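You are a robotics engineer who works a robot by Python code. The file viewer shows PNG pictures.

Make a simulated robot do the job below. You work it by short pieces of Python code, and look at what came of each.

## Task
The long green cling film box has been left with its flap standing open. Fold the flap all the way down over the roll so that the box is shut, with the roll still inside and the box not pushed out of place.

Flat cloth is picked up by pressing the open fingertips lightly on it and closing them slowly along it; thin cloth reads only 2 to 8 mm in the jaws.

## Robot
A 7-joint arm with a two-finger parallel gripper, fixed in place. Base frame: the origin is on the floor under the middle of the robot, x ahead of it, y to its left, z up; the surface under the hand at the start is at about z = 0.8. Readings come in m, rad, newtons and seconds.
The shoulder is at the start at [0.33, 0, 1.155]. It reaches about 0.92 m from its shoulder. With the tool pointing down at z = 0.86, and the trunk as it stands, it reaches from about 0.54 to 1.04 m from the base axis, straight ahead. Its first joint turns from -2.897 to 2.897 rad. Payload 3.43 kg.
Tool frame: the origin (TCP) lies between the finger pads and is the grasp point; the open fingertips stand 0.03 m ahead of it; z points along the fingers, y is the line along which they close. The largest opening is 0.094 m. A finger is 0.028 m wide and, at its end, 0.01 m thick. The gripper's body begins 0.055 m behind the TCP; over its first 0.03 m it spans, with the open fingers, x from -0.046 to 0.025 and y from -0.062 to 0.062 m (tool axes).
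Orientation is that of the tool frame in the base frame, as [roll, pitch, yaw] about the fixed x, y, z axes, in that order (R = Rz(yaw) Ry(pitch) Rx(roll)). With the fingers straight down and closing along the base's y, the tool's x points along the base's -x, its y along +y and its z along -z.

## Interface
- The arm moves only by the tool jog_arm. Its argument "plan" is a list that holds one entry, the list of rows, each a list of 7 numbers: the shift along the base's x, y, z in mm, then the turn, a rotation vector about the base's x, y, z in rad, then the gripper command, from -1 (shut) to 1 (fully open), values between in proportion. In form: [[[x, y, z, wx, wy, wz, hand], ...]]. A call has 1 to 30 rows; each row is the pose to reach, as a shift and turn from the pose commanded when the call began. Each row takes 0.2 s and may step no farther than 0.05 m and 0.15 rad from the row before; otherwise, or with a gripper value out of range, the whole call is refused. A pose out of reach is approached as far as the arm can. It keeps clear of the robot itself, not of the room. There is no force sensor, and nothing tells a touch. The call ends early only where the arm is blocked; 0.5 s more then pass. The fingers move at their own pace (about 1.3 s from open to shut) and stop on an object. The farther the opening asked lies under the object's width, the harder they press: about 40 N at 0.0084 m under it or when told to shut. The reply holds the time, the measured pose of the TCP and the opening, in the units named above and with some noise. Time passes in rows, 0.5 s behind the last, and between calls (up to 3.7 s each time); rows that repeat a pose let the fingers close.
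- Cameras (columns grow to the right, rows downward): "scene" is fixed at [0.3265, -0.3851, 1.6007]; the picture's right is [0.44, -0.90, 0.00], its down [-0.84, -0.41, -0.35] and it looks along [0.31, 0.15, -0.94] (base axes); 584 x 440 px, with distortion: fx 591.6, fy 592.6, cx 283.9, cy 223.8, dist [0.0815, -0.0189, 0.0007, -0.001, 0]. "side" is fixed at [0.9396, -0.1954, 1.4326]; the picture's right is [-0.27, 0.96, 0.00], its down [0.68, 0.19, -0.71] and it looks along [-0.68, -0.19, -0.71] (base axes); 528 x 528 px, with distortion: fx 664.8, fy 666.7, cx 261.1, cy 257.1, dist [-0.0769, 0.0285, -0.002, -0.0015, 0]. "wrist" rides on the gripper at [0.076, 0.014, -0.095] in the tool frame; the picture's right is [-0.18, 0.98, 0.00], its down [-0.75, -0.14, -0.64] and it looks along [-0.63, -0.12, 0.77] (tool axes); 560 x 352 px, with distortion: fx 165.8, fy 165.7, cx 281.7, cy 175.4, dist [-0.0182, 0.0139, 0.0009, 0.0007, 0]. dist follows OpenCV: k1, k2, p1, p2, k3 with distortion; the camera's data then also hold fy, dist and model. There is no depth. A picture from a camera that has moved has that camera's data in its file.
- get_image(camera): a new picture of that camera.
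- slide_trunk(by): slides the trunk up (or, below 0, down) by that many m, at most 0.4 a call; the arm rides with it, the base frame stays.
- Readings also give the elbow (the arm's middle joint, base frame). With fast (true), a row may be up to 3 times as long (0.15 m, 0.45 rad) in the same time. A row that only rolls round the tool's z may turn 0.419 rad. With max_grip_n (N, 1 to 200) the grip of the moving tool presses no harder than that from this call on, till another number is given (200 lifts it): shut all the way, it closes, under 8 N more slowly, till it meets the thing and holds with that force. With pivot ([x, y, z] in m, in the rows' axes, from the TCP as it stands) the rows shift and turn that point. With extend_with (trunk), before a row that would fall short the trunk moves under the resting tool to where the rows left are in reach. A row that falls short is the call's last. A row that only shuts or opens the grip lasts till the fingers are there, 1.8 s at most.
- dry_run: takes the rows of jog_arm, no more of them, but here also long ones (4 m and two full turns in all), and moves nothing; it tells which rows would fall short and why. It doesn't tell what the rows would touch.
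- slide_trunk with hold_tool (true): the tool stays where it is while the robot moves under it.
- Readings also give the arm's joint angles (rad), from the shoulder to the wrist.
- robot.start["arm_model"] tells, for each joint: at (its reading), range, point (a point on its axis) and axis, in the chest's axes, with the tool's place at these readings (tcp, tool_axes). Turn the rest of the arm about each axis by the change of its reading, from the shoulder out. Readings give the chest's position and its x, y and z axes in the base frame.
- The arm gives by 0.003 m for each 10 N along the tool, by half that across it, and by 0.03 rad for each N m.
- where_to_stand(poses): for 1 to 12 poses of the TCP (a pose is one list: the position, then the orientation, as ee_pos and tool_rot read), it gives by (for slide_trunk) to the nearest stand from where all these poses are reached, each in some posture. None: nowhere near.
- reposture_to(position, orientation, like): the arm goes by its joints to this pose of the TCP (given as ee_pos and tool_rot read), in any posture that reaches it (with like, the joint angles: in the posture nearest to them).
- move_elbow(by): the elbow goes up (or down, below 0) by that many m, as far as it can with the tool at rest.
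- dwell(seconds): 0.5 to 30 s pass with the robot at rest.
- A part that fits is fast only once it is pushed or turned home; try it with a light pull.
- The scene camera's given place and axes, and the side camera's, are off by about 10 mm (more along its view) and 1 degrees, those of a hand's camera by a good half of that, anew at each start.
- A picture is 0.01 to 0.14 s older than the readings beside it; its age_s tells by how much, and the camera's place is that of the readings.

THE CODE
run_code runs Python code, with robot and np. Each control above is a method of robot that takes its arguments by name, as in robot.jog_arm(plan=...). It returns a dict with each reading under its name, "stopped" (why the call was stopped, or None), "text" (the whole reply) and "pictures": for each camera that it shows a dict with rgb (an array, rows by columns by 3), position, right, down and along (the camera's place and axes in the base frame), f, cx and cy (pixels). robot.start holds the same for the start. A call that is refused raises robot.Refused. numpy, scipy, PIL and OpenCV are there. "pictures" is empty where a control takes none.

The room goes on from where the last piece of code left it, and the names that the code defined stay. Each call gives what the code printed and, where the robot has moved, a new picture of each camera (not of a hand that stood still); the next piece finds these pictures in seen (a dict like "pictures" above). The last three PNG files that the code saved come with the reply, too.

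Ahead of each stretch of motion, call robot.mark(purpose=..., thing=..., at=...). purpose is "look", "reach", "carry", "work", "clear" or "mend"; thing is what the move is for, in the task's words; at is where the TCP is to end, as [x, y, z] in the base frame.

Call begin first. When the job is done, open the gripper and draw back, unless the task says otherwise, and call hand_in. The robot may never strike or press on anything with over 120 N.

Request:
begin()

```text
The code runs in /workdir/runs/start0.
clock: 0.0
ee_pos: [0.4749, -0.2501, 1.118]
tool_rot: [-3.141, 0.0, 3.141]
gripper_width: 0.0938
joint angles: [-0.084, 1.827, 1.199, 2.194, -1.998, -1.709, -2.189]
elbow: [0.6874, -0.005, 1.2619]
trunk travel left (down, up): [-0.35, 0.26]
chest position: [0.3302, 0.0003, 1.1545]
chest axes: [[1.0, 0.0002, -0.0002], [-0.0002, 1.0, 0.0], [0.0002, 0.0, 1.0]]
at 0 s; pictures: scene, wrist, side
```

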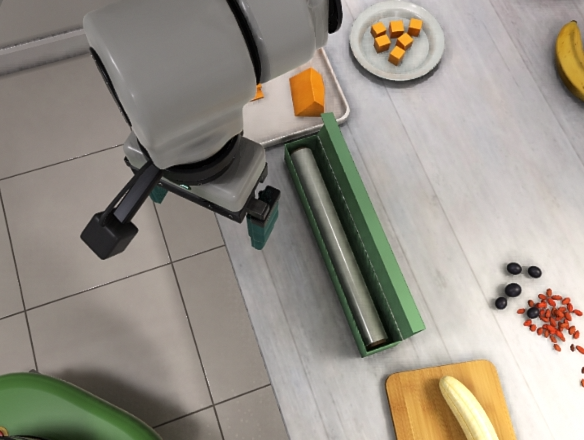

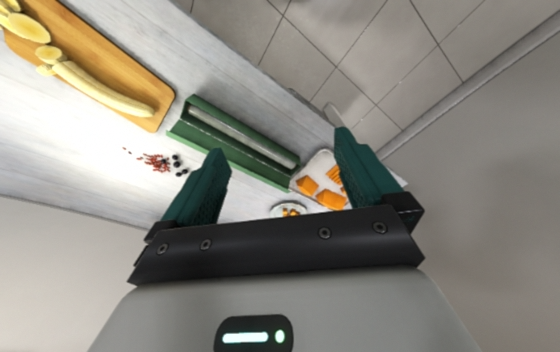

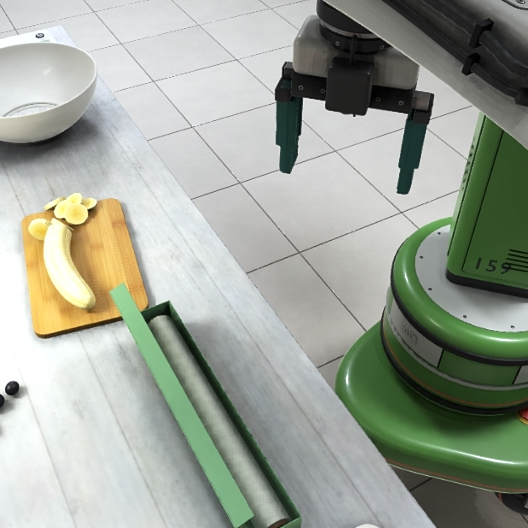

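```python
import numpy as np, cv2
from PIL import Image
print(robot.start.keys())
P=robot.start['pictures']
for k,v in P.items():
    print(k,{a:(b if a!='rgb' else b.shape) for a,b in v.items()})
print(robot.start['arm_model'])
def crop(pic,x0,y0,x1,y1,s,name):
    im=Image.fromarray(pic['rgb']).crop((x0,y0,x1,y1)).resize(((x1-x0)*s,(y1-y0)*s),Image.BICUBIC)
    im.save(name)
crop(P['scene'],250,90,450,380,4,'a.png')
crop(P['side'],80,260,330,528,4,'b.png')
crop(P['wrist'],140,70,340,220,5,'c.png')
```

```text
dict_keys(['stopped', 'text', 'clock', 'ee_pos', 'tool_rot', 'gripper_width', 'joint angles', 'elbow', 'trunk travel left (down, up)', 'chest position', 'chest axes', 'pictures', 'arm_model'])
scene {'position': array([ 0.3265, -0.3851,  1.6007]), 'right': array([ 0.4365, -0.8997,  0.    ]), 'down': array([-0.8439, -0.4095, -0.3467]), 'along': array([ 0.3119,  0.1513, -0.938 ]), 'f': 591.6, 'cx': 283.9, 'cy': 223.8, 'fy': 592.6, 'dist': array([ 0.0815, -0.0189,  0.0007, -0.001 ,  0.    ]), 'model': 'radial', 'age_s': 0.103, 'rgb': (440, 584, 3)}
wrist {'position': array([ 0.3986, -0.2391,  1.2128]), 'right': array([ 1.826e-01,  9.832e-01, -3.000e-04]), 'down': array([ 0.7537, -0.1397,  0.6421]), 'along': array([ 0.6313, -0.1175, -0.7666]), 'f': 165.8, 'cx': 281.7, 'cy': 175.4, 'fy': 165.7, 'dist': array([-0.0182,  0.0139,  0.0009,  0.0007,  0.    ]), 'model': 'radial', 'age_s': 0.041, 'rgb': (352, 560, 3)}
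side {'position': array([ 0.9396, -0.1954,  1.4326]), 'right': array([-0.2694,  0.963 ,  0.    ]), 'down': array([ 0.6808,  0.1904, -0.7073]), 'along': array([-0.6811, -0.1905, -0.7069]), 'f': 664.8, 'cx': 261.1, 'cy': 257.1, 'fy': 666.7, 'dist': array([-0.0769,  0.0285, -0.002 , -0.0015,  0.    ]), 'model': 'radial', 'age_s': 0.099, 'rgb': (528, 528, 3)}
{'at': [-0.08412, 1.82684, 1.19991, 2.19458, -1.99788, -1.70798, -2.18812], 'range': [[-2.86234, 2.86234], [-1.15192, 2.16421], [-2.56563, 2.56563], [0.03491, 2.56563], [-2.86234, 2.86234], [-2.00713, 2.00713], [-3.00197, 3.00197]], 'point': [[-0.0002, 0.0, 0.1003], [-0.0002, 0.0, 0.0003], [0.1071, 0.0091, 0.0285], [0.3569, -0.005, 0.1075], [0.3256, -0.108, 0.1372], [0.1445, -0.2513, 0.1678], [0.1445, -0.2513, 0.0978]], 'axis': [[0.0002, 0.0, -1.0], [0.0839, -0.9965, 0.0], [0.9639, 0.0812, 0.2534], [0.2658, -0.3414, -0.9016], [-0.5738, -0.8075, 0.1366], [-0.8152, 0.5792, -0.0002], [0.0003, 0.0001, -1.0]], 'slides': [False, False, False, False, False, False, False], 'tcp': [0.1446, -0.2513, -0.0372], 'tool_axes': [[-1.0, 0.0005, -0.0003], [0.0005, 1.0, 0.0001], [0.0003, 0.0001, -1.0]]}
at 0 s; pictures: a.png, b.png, c.png
```

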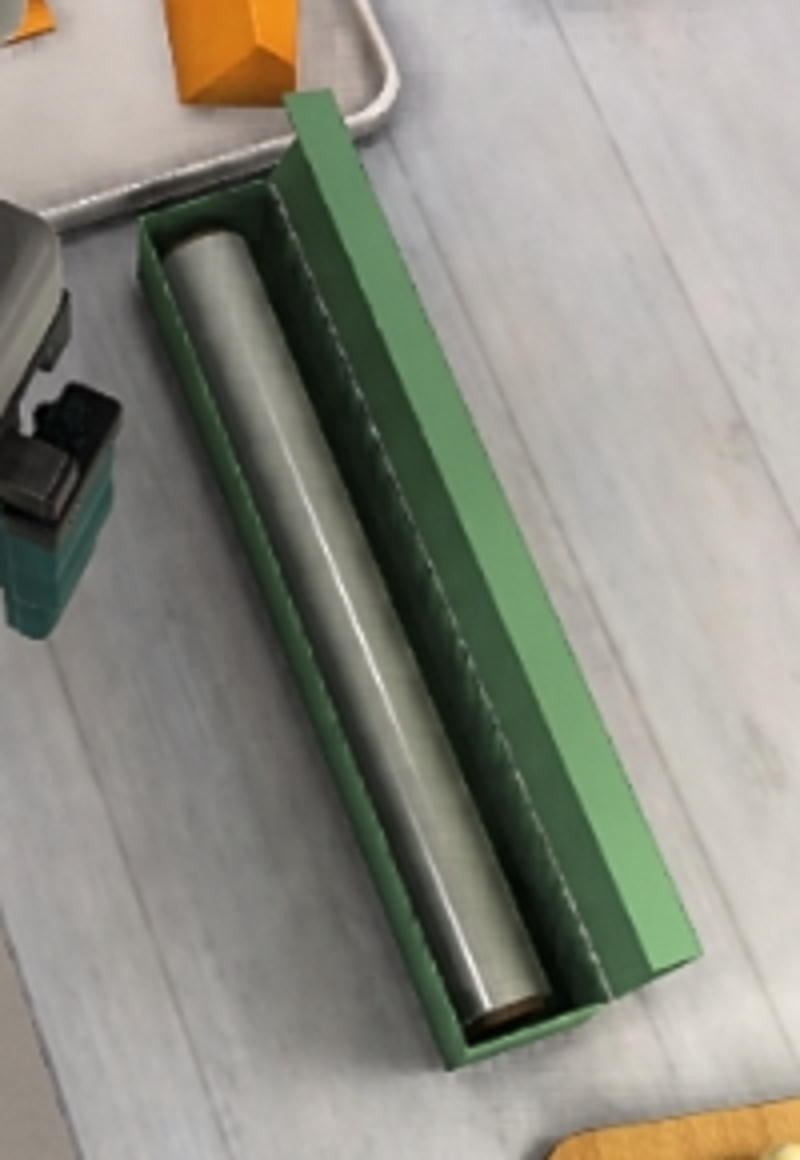

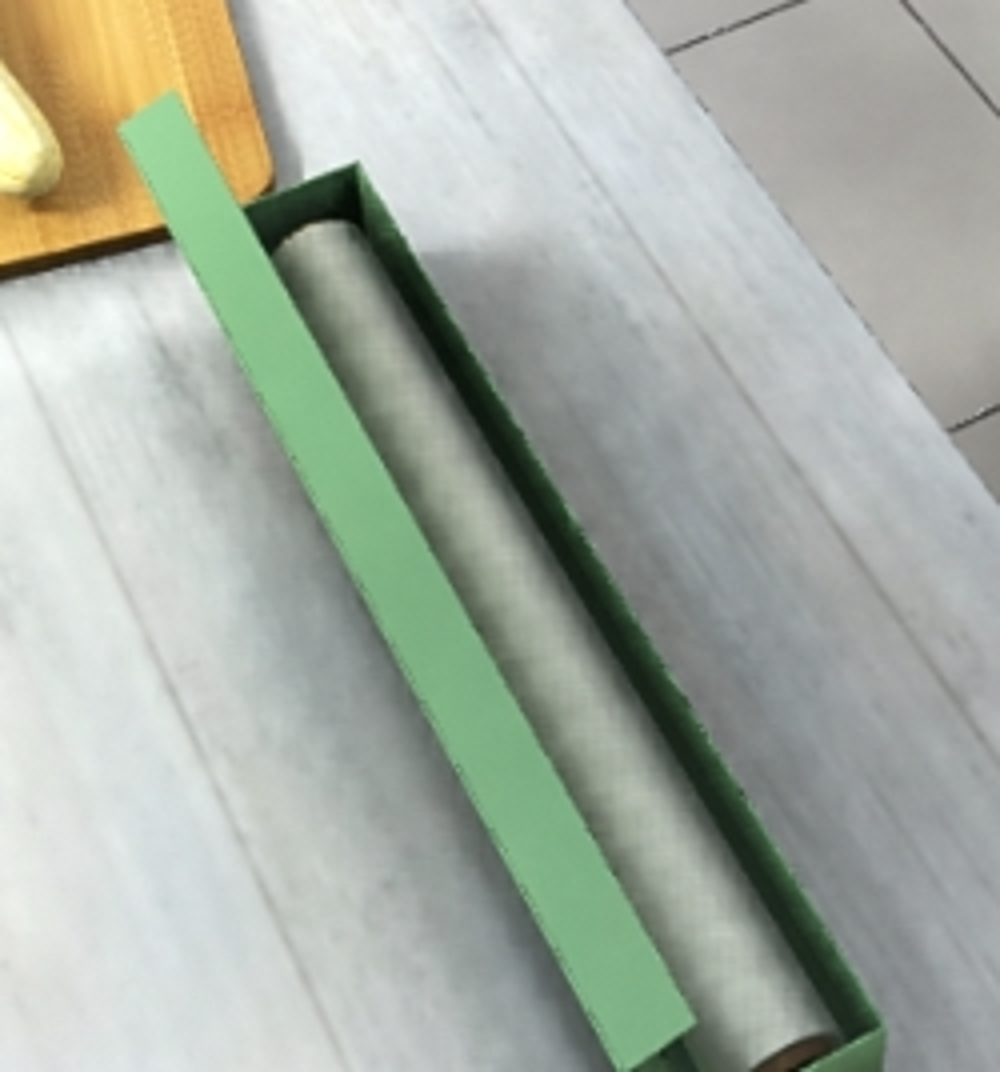

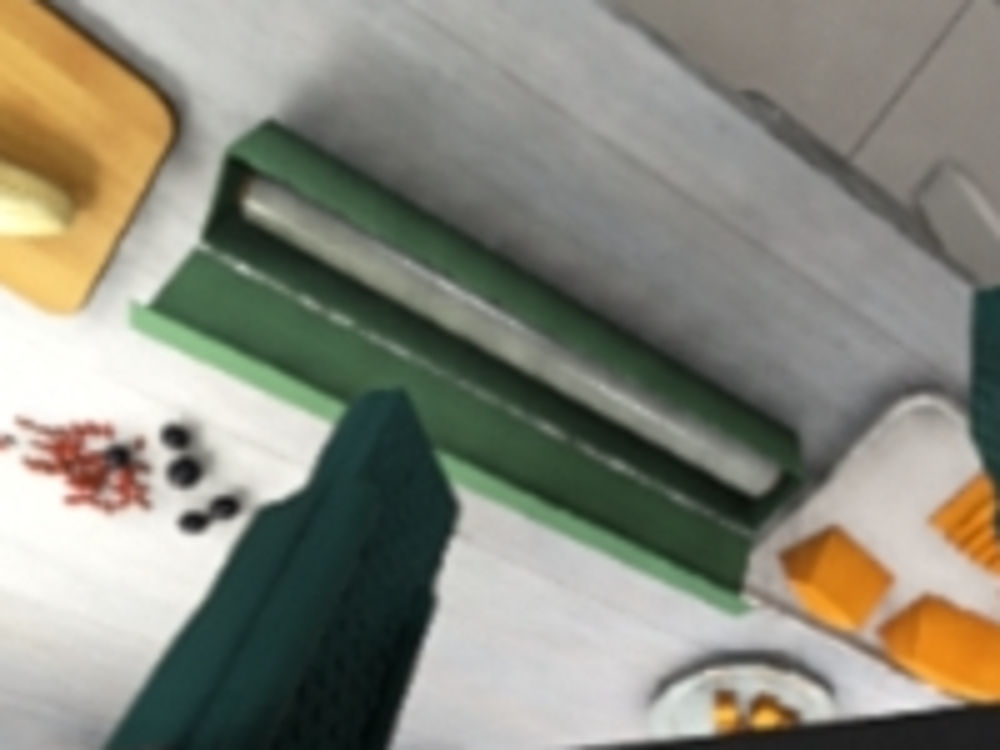

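```python
from PIL import ImageDraw
def zoom(pic,x0,y0,x1,y1,s,gam=1.0,grid=10):
    a=pic['rgb'].astype(float)/255
    a=(a**gam*255).astype(np.uint8)
    im=Image.fromarray(a).crop((x0,y0,x1,y1)).resize(((x1-x0)*s,(y1-y0)*s),Image.BICUBIC)
    d=ImageDraw.Draw(im)
    for x in range((x0//grid+1)*grid,x1,grid):
        X=(x-x0+0.5)*s; d.line([(X,0),(X,8)],fill=(255,0,0)); d.text((X+2,8),str(x),fill=(255,0,0))
        for y in range((y0//grid+1)*grid,y1,grid):
            Y=(y-y0+0.5)*s; d.ellipse([X-1,Y-1,X+1,Y+1],fill=(255,0,0))
    for y in range((y0//grid+1)*grid,y1,grid):
        Y=(y-y0+0.5)*s; d.line([(0,Y),(8,Y)],fill=(255,0,0)); d.text((10,Y-5),str(y),fill=(255,0,0))
    return im
def hcat(ims,name):
    W=sum(i.width for i in ims);H=max(i.height for i in ims)
    o=Image.new('RGB',(W,H));x=0
    for i in ims:o.paste(i,(x,0));x+=i.width
    o.save(name)
hcat([zoom(P['scene'],275,105,345,175,10,.7),zoom(P['scene'],350,300,435,370,10,.7)],'a.png')
hcat([zoom(P['side'],105,275,185,345,10,.7),zoom(P['side'],220,470,310,528,10,.7)],'b.png')
hcat([zoom(P['wrist'],160,85,210,145,13,.7),zoom(P['wrist'],265,145,315,205,13,.7)],'c.png')
```

```text
at 0 s; pictures: a.png, b.png, c.png
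```

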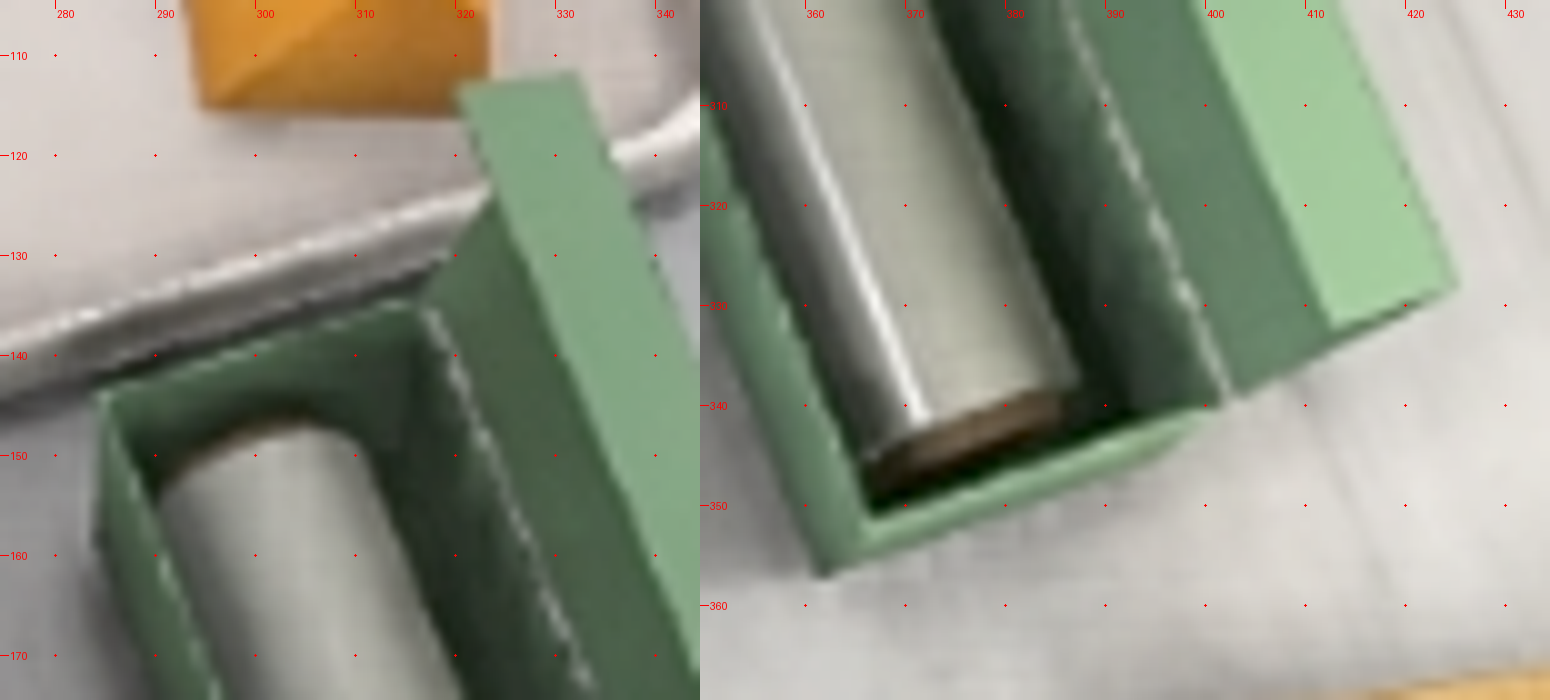

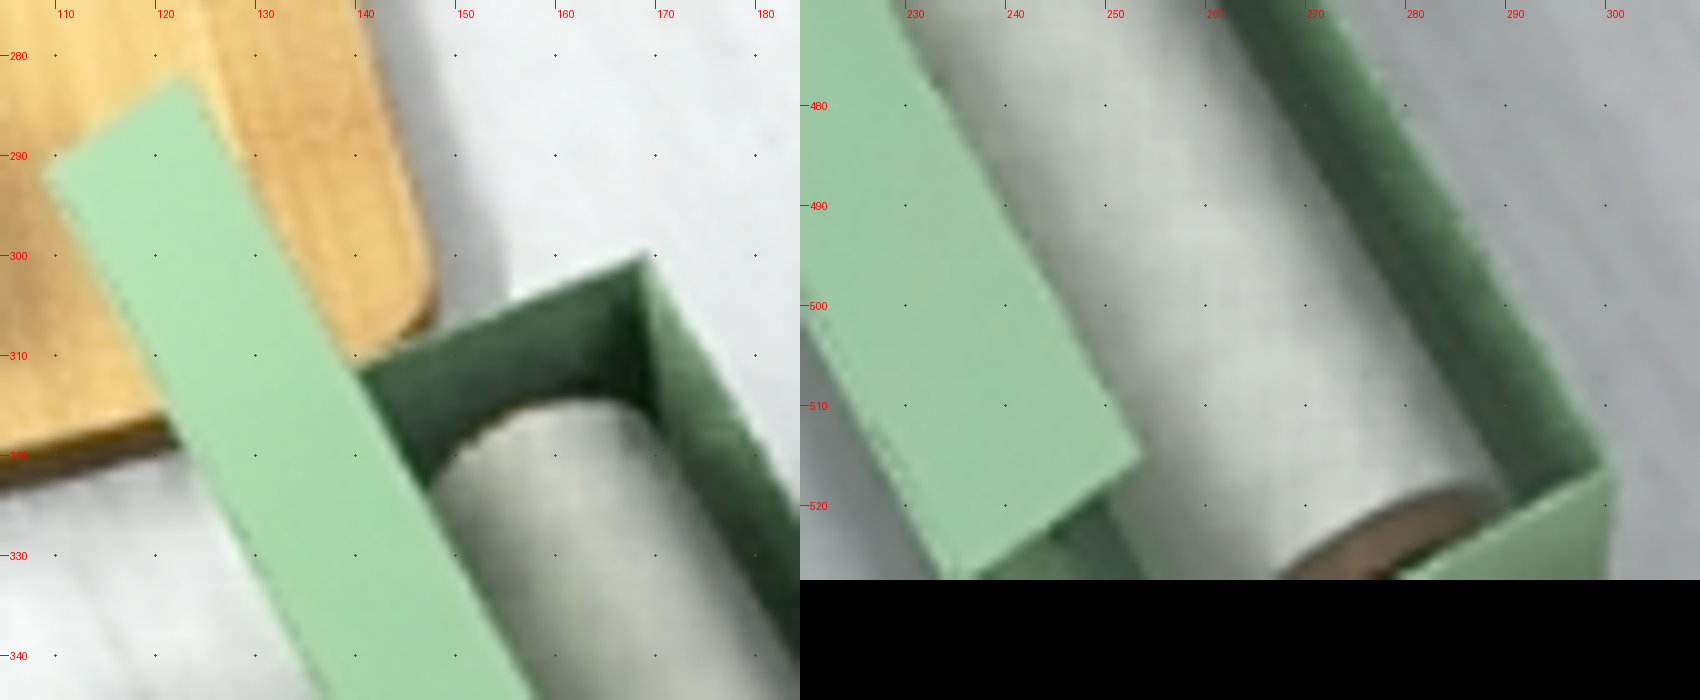

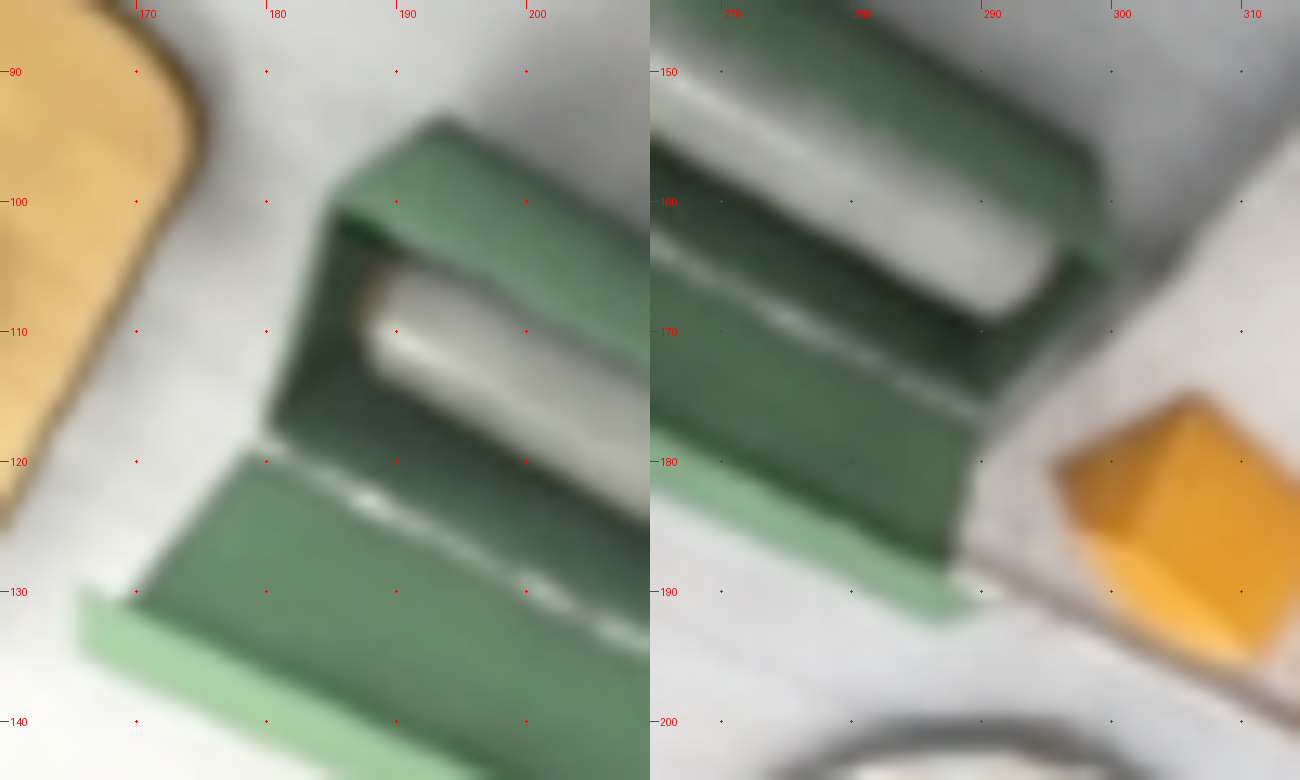

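```python
from scipy.optimize import least_squares
from scipy.spatial.transform import Rotation as Rot
def proj(pic,X,d=np.zeros(6)):
    X=np.atleast_2d(X)
    R=np.array([pic['right'],pic['down'],pic['along']])
    R=Rot.from_rotvec(d[3:]).as_matrix()@R
    c=(X-(pic['position']+d[:3]))@R.T
    x=c[:,0]/c[:,2];y=c[:,1]/c[:,2]
    k1,k2,p1,p2,k3=pic['dist'];r2=x*x+y*y
    f=1+k1*r2+k2*r2**2+k3*r2**3
    xd=x*f+2*p1*x*y+p2*(r2+2*x*x);yd=y*f+p1*(r2+2*y*y)+2*p2*x*y
    return np.c_[pic['f']*xd+pic['cx'],pic['fy']*yd+pic['cy']]
def ray(pic,uv,d=np.zeros(6)):
    K=np.array([[pic['f'],0,pic['cx']],[0,pic['fy'],pic['cy']],[0,0,1]])
    p=cv2.undistortPoints(np.array([[uv]],float),K,np.array(pic['dist']))[0,0]
    R=np.array([pic['right'],pic['down'],pic['along']])
    R=Rot.from_rotvec(d[3:]).as_matrix()@R
    v=R.T@np.array([p[0],p[1],1]);return pic['position']+d[:3],v/np.linalg.norm(v)
def tri(rs):
    A=np.zeros((3,3));b=np.zeros(3)
    for o,v in rs:
        M=np.eye(3)-np.outer(v,v);A+=M;b+=M@o
    X=np.linalg.solve(A,b)
    return X,[np.linalg.norm(np.cross(X-o,v)) for o,v in rs]
obs={'FTR':dict(scene=(365.5,352.5),side=(169.3,299.7),wrist=(185,99.7)),
'FTL':dict(scene=(284,143.7),side=(300.8,516),wrist=(300.5,165.5)),
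'FBR':dict(scene=(361.3,357.5),wrist=(193.5,93.3)),
'FBL':dict(scene=(283.5,158.5),wrist=(299,156.3)),
'HR':dict(scene=(402.3,339.8),wrist=(179.5,118.5)),
'HL':dict(scene=(316.5,134.7),wrist=(290,176.3)),
'CR':dict(scene=(425.5,328.3),side=(108.6,291.8),wrist=(165.5,134.7)),
'CL':dict(scene=(332,111.6),side=(234.5,529),wrist=(286.5,193)),
'TR':dict(scene=(412.8,332.8),side=(123,281.8),wrist=(165.5,129.5)),
'TL':dict(scene=(320,113.2),side=(253.8,515.3),wrist=(291,191))}
for k,o in obs.items():
    X,e=tri([ray(P[c],uv) for c,uv in o.items()]);print(k,X.round(4),np.round(e,4))
def model(p,ang=None):
    cx,cy,z0,yaw,L,W,H,LW,LP,a,la=p
    if ang is not None:a=ang
    u=np.array([np.cos(yaw),np.sin(yaw),0]);v=np.array([-np.sin(yaw),np.cos(yaw),0]);w=np.array([0,0,1.])
    c=np.array([cx,cy,z0]);M={}
    dl=-np.cos(a)*u+np.sin(a)*w
    dp=-np.cos(a-la)*u+np.sin(a-la)*w
    for s,n in((-1,'R'),(1,'L')):
        e=c+s*L/2*v
        M['FB'+n]=e-W/2*u;M['FT'+n]=e-W/2*u+H*w;M['H'+n]=e+W/2*u+H*w;M['BB'+n]=e+W/2*u
        M['C'+n]=M['H'+n]+LW*dl;M['T'+n]=M['C'+n]+LP*dp
    return M
cams=['scene','side','wrist']
def res(x):
    M=model(x[:11]);D={c:x[11+6*i:17+6*i] for i,c in enumerate(cams)};r=[]
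    for k,o in obs.items():
        for c,uv in o.items(): r+=list((proj(P[c],M[k],D[c])[0]-uv)/0.6)
    for c in cams:
        s=0.55 if c=='wrist' else 1
        r+=list(D[c][:3]/(0.007*s))+list(D[c][3:]/(0.011*s))
    return np.array(r)
x0=np.r_[0.6,-0.35,0.8,0,0.31,0.05,0.05,0.05,0.02,1.9,1.57,np.zeros(18)]
s=least_squares(res,x0);print(s.cost,s.x[:11].round(4));print(s.x[11:].reshape(3,6).round(4))
C=np.linalg.inv(s.jac.T@s.jac);print(np.sqrt(np.diag(C))[:11].round(4))
print({k:v.round(4) for k,v in model(s.x[:11]).items()})
```

```text
FTR [ 0.4653 -0.4399  0.8506] [0.01   0.0078 0.0145]
FTL [ 0.6819 -0.2263  0.8473] [0.0156 0.0039 0.0132]
FBR [ 0.4536 -0.4269  0.8588] [0.0039 0.0039]
FBL [ 0.6532 -0.2303  0.8505] [0.0128 0.0128]
HR [ 0.4872 -0.461   0.8908] [0.0048 0.0048]
HL [ 0.6942 -0.2614  0.8769] [0.0126 0.0126]
CR [ 0.5119 -0.4879  0.8993] [0.0089 0.0076 0.014 ]
CL [ 0.7294 -0.2743  0.8984] [0.0145 0.003  0.0134]
TR [ 0.4992 -0.4755  0.9059] [0.0086 0.0077 0.0137]
TL [ 0.7169 -0.2613  0.9048] [0.0138 0.0029 0.0124]
8.987853934065685 [ 0.5844 -0.3598  0.8022 -0.7839  0.3052  0.0486  0.0454  0.0533  0.0194
  1.9347  1.5716]
[[-0.0015 -0.0067 -0.0058  0.0135 -0.0132  0.0001]
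 [-0.0023 -0.0012  0.0103 -0.0055  0.0074  0.006 ]
 [ 0.0012  0.0024 -0.0013  0.0008 -0.0025 -0.0038]]
[0.0038 0.004  0.0076 0.0054 0.0036 0.0009 0.0018 0.0012 0.0006 0.0165
 0.0407]
{'FBR': array([ 0.4594, -0.4507,  0.8022]), 'FTR': array([ 0.4594, -0.4507,  0.8477]), 'HR': array([ 0.4938, -0.485 ,  0.8477]), 'BBR': array([ 0.4938, -0.485 ,  0.8022]), 'CR': array([ 0.5073, -0.4984,  0.8975]), 'TR': array([ 0.4944, -0.4856,  0.9044]), 'FBL': array([ 0.6749, -0.2346,  0.8022]), 'FTL': array([ 0.6749, -0.2346,  0.8477]), 'HL': array([ 0.7093, -0.2689,  0.8477]), 'BBL': array([ 0.7093, -0.2689,  0.8022]), 'CL': array([ 0.7227, -0.2823,  0.8975]), 'TL': array([ 0.7099, -0.2695,  0.9044])}
at 0 s; pictures: none, as the robot has not moved
```

```python
xs=s.x.copy()
D0={c:xs[11+6*i:17+6*i] for i,c in enumerate(cams)}
def toolR(r): return Rot.from_euler('xyz',r['tool_rot']).as_matrix()
def tips(r):
    R=toolR(r);w=r['gripper_width']/2;out=[]
    for sy in(-1,1):
        out.append(np.array([[sx*0.014,sy*(w+t),0.03] for sx,t in((1,0),(1,.01),(-1,.01),(-1,0))])@R.T+r['ee_pos'])
    return out
def zoomo(pic,box,s,polys,d,gam=.6,grid=10):
    im=zoom(pic,*box,s,gam,grid);dr=ImageDraw.Draw(im)
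    for pl in polys:
        uv=proj(pic,pl,d);q=[((a-box[0]+.5)*s,(b-box[1]+.5)*s) for a,b in uv]
        dr.line(q+[q[0]],fill=(255,255,0),width=1)
    return im
T=tips(robot.start)
hcat([zoomo(P['scene'],(135,165,185,215),10,T,D0['scene']),zoomo(P['scene'],(235,180,295,260),10,T,D0['scene'])],'a.png')
hcat([zoomo(P['side'],(265,90,315,185),10,T,D0['side']),zoomo(P['side'],(385,110,440,205),10,T,D0['side'])],'b.png')
hcat([zoomo(P['wrist'],(160,135,245,230),9,T,D0['wrist']),zoomo(P['wrist'],(320,115,405,215),9,T,D0['wrist'])],'c.png')
```

```text
at 0 s; pictures: a.png, b.png, c.png
```

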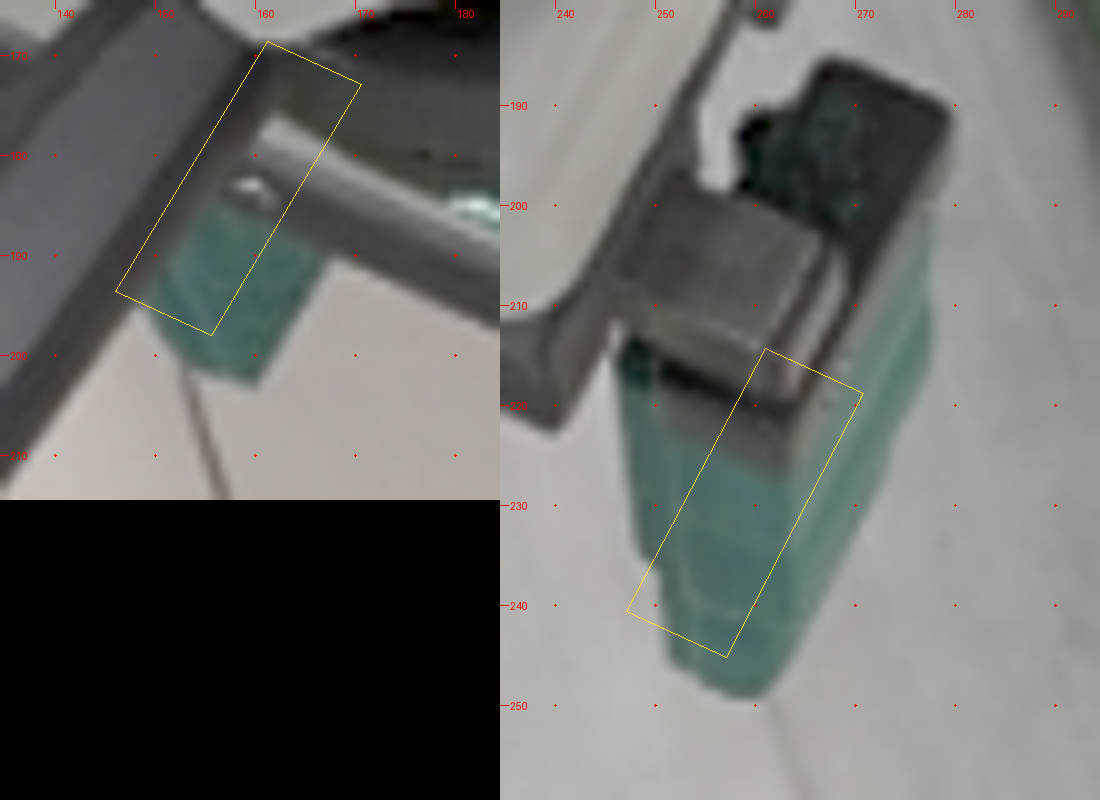

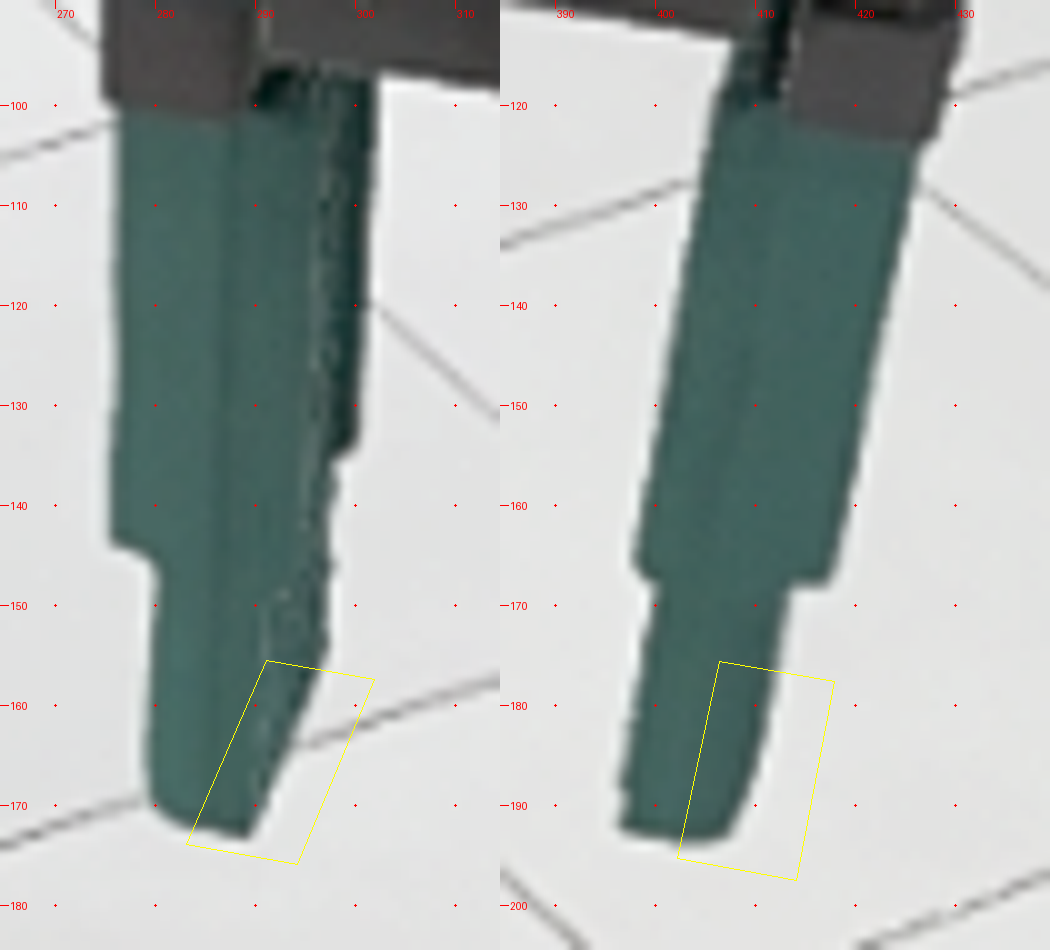

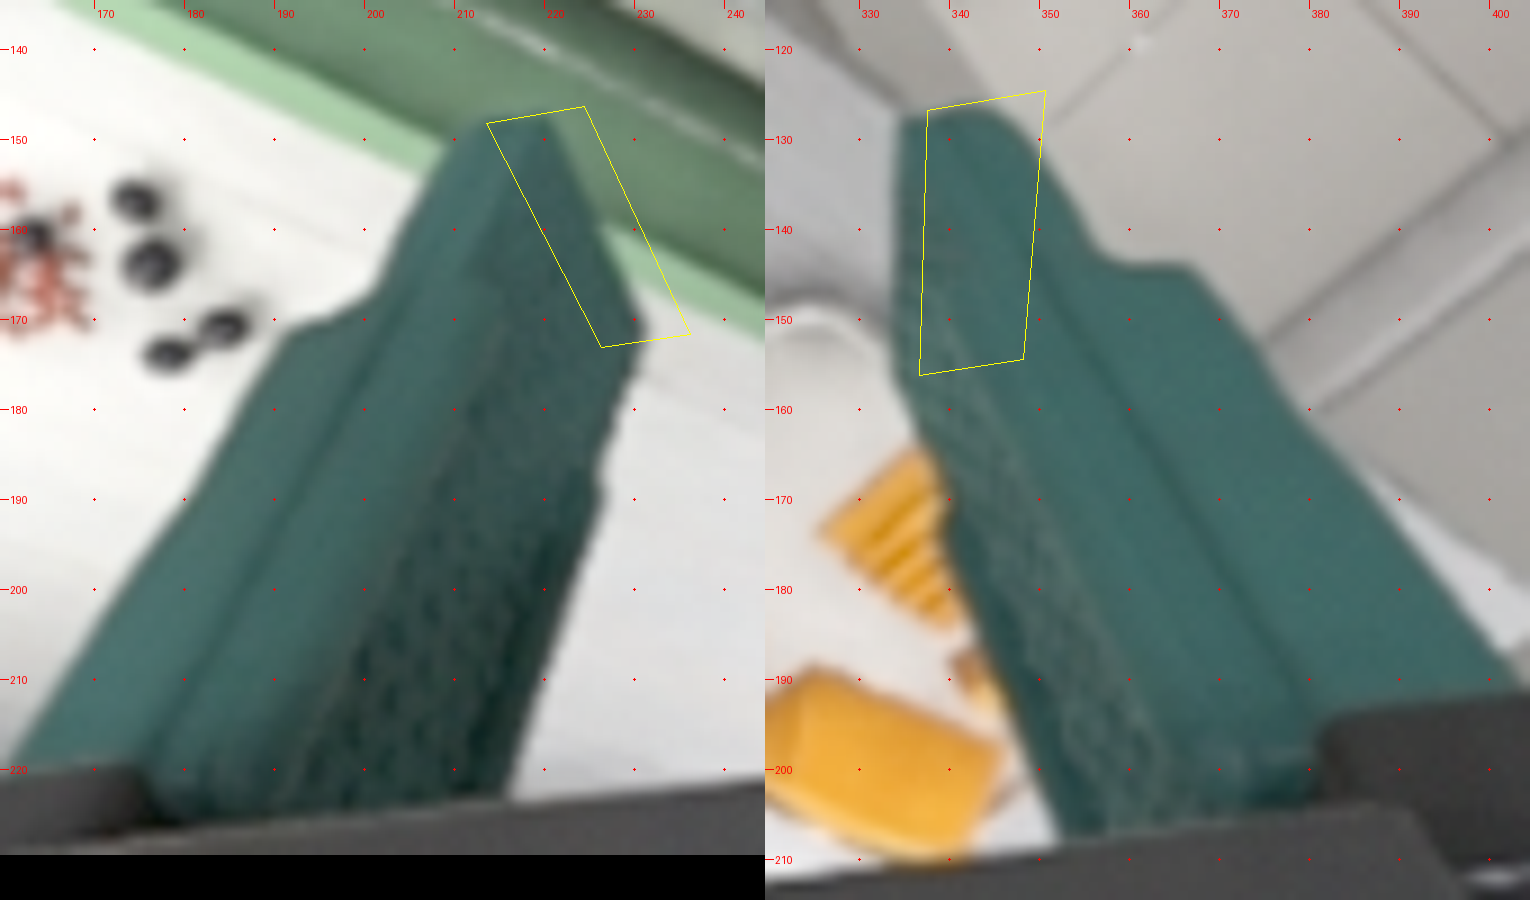

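```python
def dcam(pic,d):
    R=np.array([pic['right'],pic['down'],pic['along']])
    return np.r_[R.T@d[:3],d[3:]]
def pj(pic,X,d): return proj(pic,X,dcam(pic,d))
def fpt(r,sx,sy,fw=0.014,fz=0.03): return toolR(r)@np.array([sx*fw,sy*r['gripper_width']/2,fz])+r['ee_pos']
r0=robot.start
fobs=[(r0,P,1,-1,dict(scene=(251.3,246),side=(297.3,154.5),wrist=(220.5,147))),
(r0,P,-1,-1,dict(side=(289.5,173.5),wrist=(231.5,171))),
(r0,P,1,1,dict(scene=(160,203.3),wrist=(334.3,127.7))),
(r0,P,-1,1,dict(side=(396,192.7),wrist=(333.3,156)))]
bobs=[(P,obs)]
def res(x):
    M=model(x[:11]);D={c:x[11+6*i:17+6*i] for i,c in enumerate(cams)};r=[]
    for PP,ob in bobs:
      for k,o in ob.items():
        for c,uv in o.items(): r+=list((pj(PP[c],M[k],D[c])[0]-uv)/0.6)
    for rr,PP,sx,sy,o in fobs:
        for c,uv in o.items(): r+=list((pj(PP[c],fpt(rr,sx,sy,x[29],x[30]),D[c])[0]-uv)/0.8)
    for c in cams:
        s=0.55 if c=='wrist' else 1
        r+=list(D[c][:3]/(np.array([.006,.006,.012])*s))+list(D[c][3:]/(0.011*s))
    r+=[(x[29]-.0135)/.001,(x[30]-.03)/.001]
    return np.array(r)
s=least_squares(res,np.r_[xs[:11],np.zeros(18),.014,.03]);xs=s.x
def rep(s):
    print(s.cost,s.x[:11].round(4));print(s.x[11:29].reshape(3,6).round(4),s.x[29:].round(4))
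    C=np.linalg.inv(s.jac.T@s.jac);print(np.sqrt(np.diag(C))[:11].round(4), 'top sd',np.sqrt(C[2,2]+C[6,6]+2*C[2,6]))
    print({k:v.round(4) for k,v in model(s.x[:11]).items()})
rep(s)
M=model(xs[:11]);yaw=xs[3];u=np.array([np.cos(yaw),np.sin(yaw),0]);v=np.array([-u[1],u[0],0]);w=np.array([0,0,1.])
Hm=(M['HR']+M['HL'])/2;print(Hm)
pre=Hm+u*(0.021+0.014+0.014)+w*(0.075+0.03)
print(pre)
p0=np.array(r0['ee_pos'])
rows=[list((q-p0)*1000)+[0,0,yaw,1] for q in (pre,pre-w*.035,Hm+u*.014+w*.07,Hm-u*.028+w*.03)]
print(robot.dry_run(plan=[rows])['text'])
```

```text
12.711574718008823 [ 0.5874 -0.3546  0.8005 -0.7838  0.3061  0.0489  0.0455  0.0536  0.0195
  1.9349  1.5686]
[[ 0.002  -0.0002  0.0044  0.0158 -0.0129 -0.0005]
 [ 0.0023 -0.0075 -0.0108 -0.0029  0.0053  0.0074]
 [ 0.0047 -0.001   0.0027  0.0033 -0.0101 -0.0036]] [0.0135 0.0301]
[0.0013 0.0013 0.0033 0.004  0.0019 0.0007 0.0017 0.001  0.0005 0.0156
 0.0406] top sd 0.0027722126815793286
{'FBR': array([ 0.4621, -0.4457,  0.8005]), 'FTR': array([ 0.4621, -0.4457,  0.846 ]), 'HR': array([ 0.4967, -0.4802,  0.846 ]), 'BBR': array([ 0.4967, -0.4802,  0.8005]), 'CR': array([ 0.5102, -0.4937,  0.8961]), 'TR': array([ 0.4973, -0.4808,  0.9031]), 'FBL': array([ 0.6781, -0.2289,  0.8005]), 'FTL': array([ 0.6781, -0.2289,  0.846 ]), 'HL': array([ 0.7127, -0.2634,  0.846 ]), 'BBL': array([ 0.7127, -0.2634,  0.8005]), 'CL': array([ 0.7263, -0.2769,  0.8961]), 'TL': array([ 0.7133, -0.264 ,  0.9031])}
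[ 0.60470882 -0.37181211  0.84598852]
[ 0.6394132  -0.4064041   0.95098852]
every row is in reach
at 0 s; pictures: scene, wrist, side
```

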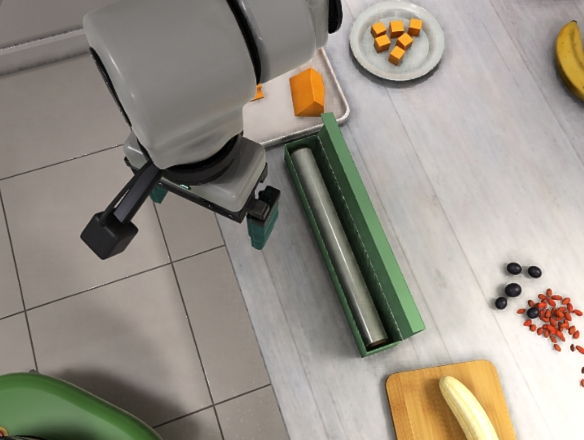

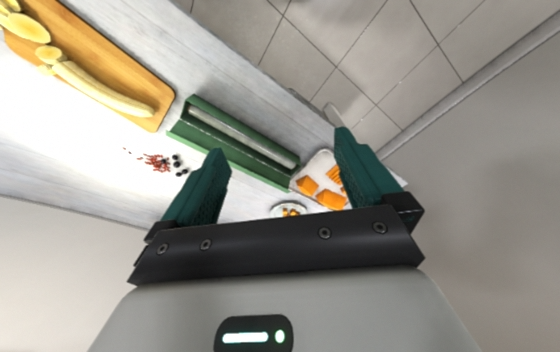

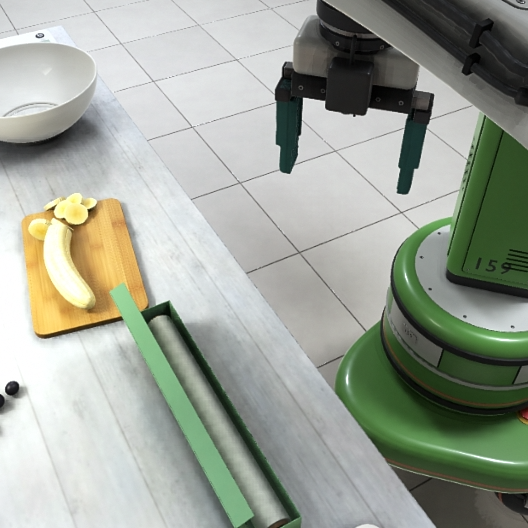

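```python
end=Hm+u*(0.020+0.014+0.012)+w*(0.046+0.03)
ctrl=np.r_[end[:2],1.06]
N=13;rows=[]
for i in range(1,N+1):
    t=i/N;t=t*t*(3-2*t)
    q=(1-t)**2*p0+2*t*(1-t)*ctrl+t*t*end
    rows.append(list((q-p0)*1000)+[0,0,yaw*min(1,t*1.1),1])
print(np.round(np.linalg.norm(np.diff(np.array([[0]*7]+rows)[:,:3],axis=0),axis=1),1))
robot.mark(purpose='reach',thing='flap of the cling film box',at=[float(a) for a in end])
r1=robot.jog_arm(plan=[rows]);print(r1['text']);cmd=end.copy()
```

```text
[ 7.7 21.  30.3 35.7 37.6 36.8 34.3 31.  27.4 23.6 18.9 12.7  4.6]
clock: 3.1
ee_pos: [0.6378, -0.4051, 0.9229]
tool_rot: [3.14, -0.002, 2.359]
gripper_width: 0.0938
joint angles: [0.117, 1.571, 1.585, 1.545, -1.569, -1.56, -0.88]
elbow: [0.6932, -0.0795, 1.1302]
joints allow a turn about the tool's z of: [3.84, -2.094]
trunk travel left (down, up): [-0.35, 0.26]
chest position: [0.3295, 0.0004, 1.1326]
chest axes: [[1.0, 0.0, -0.0002], [0.0, 1.0, 0.0001], [0.0002, -0.0001, 1.0]]
at 3 s; pictures: scene, wrist, side
```

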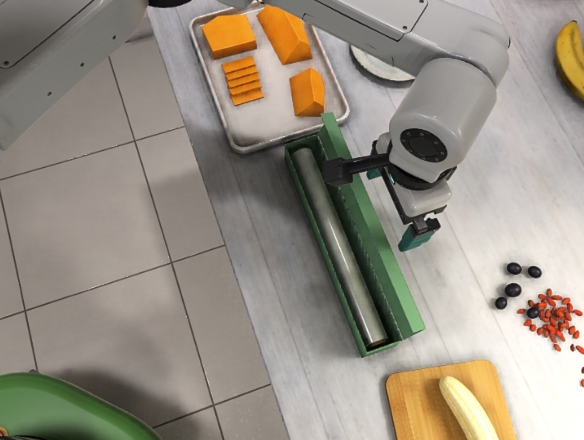

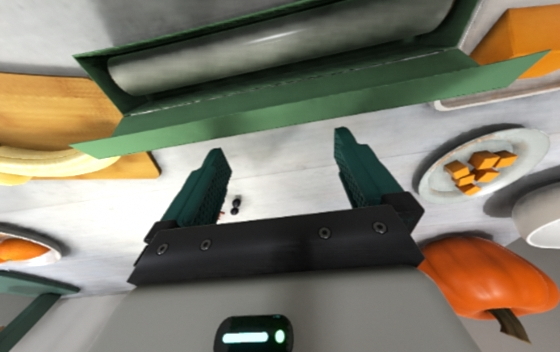

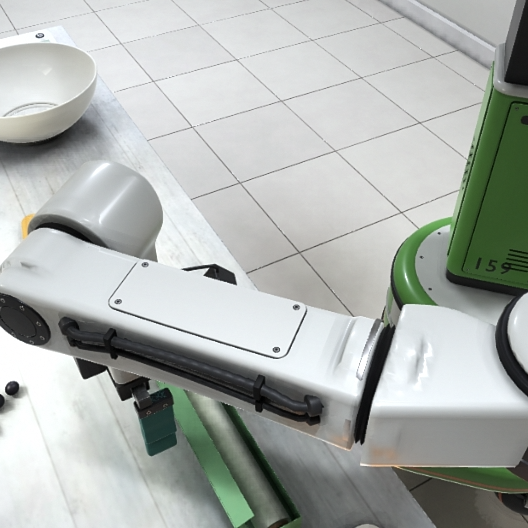

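```python
P1=dict(seen)
M=model(xs[:11]);D={c:xs[11+6*i:17+6*i] for i,c in enumerate(cams)}
def polys(M): return [np.array([M[k] for k in ks]) for ks in (('FTR','HR','HL','FTL'),('HR','CR','CL','HL'),('CR','TR','TL','CL'),('FTR','FBR','FBL','FTL'))]
for k in M: print(k,pj(P1['wrist'],M[k],D['wrist']).round(1))
zoom(P1['wrist'],60,40,150,170,8,.7).save('a.png')
zoom(P1['wrist'],440,0,560,100,9,.7).save('b.png')
T=tips(r1)
hcat([zoomo(P1['scene'],(385,205,450,265),10,T,dcam(P1['scene'],D['scene'])),zoomo(P1['side'],(130,400,195,470),10,T,dcam(P1['side'],D['side']))],'c.png')
```

```text
FBR [[107.9  44.7]]
FTR [[57.9 44.5]]
HR [[115.2 109.9]]
BBR [[144.3  97.2]]
CR [[ 87.5 153.5]]
TR [[ 52.6 137.3]]
FBL [[445.2 -48.3]]
FTL [[520.2 -94.9]]
HL [[456.2  36.7]]
BBL [[417.6  37.6]]
CL [[509.2  75. ]]
TL [[560.2  31.3]]
at 3 s; pictures: a.png, b.png, c.png
```

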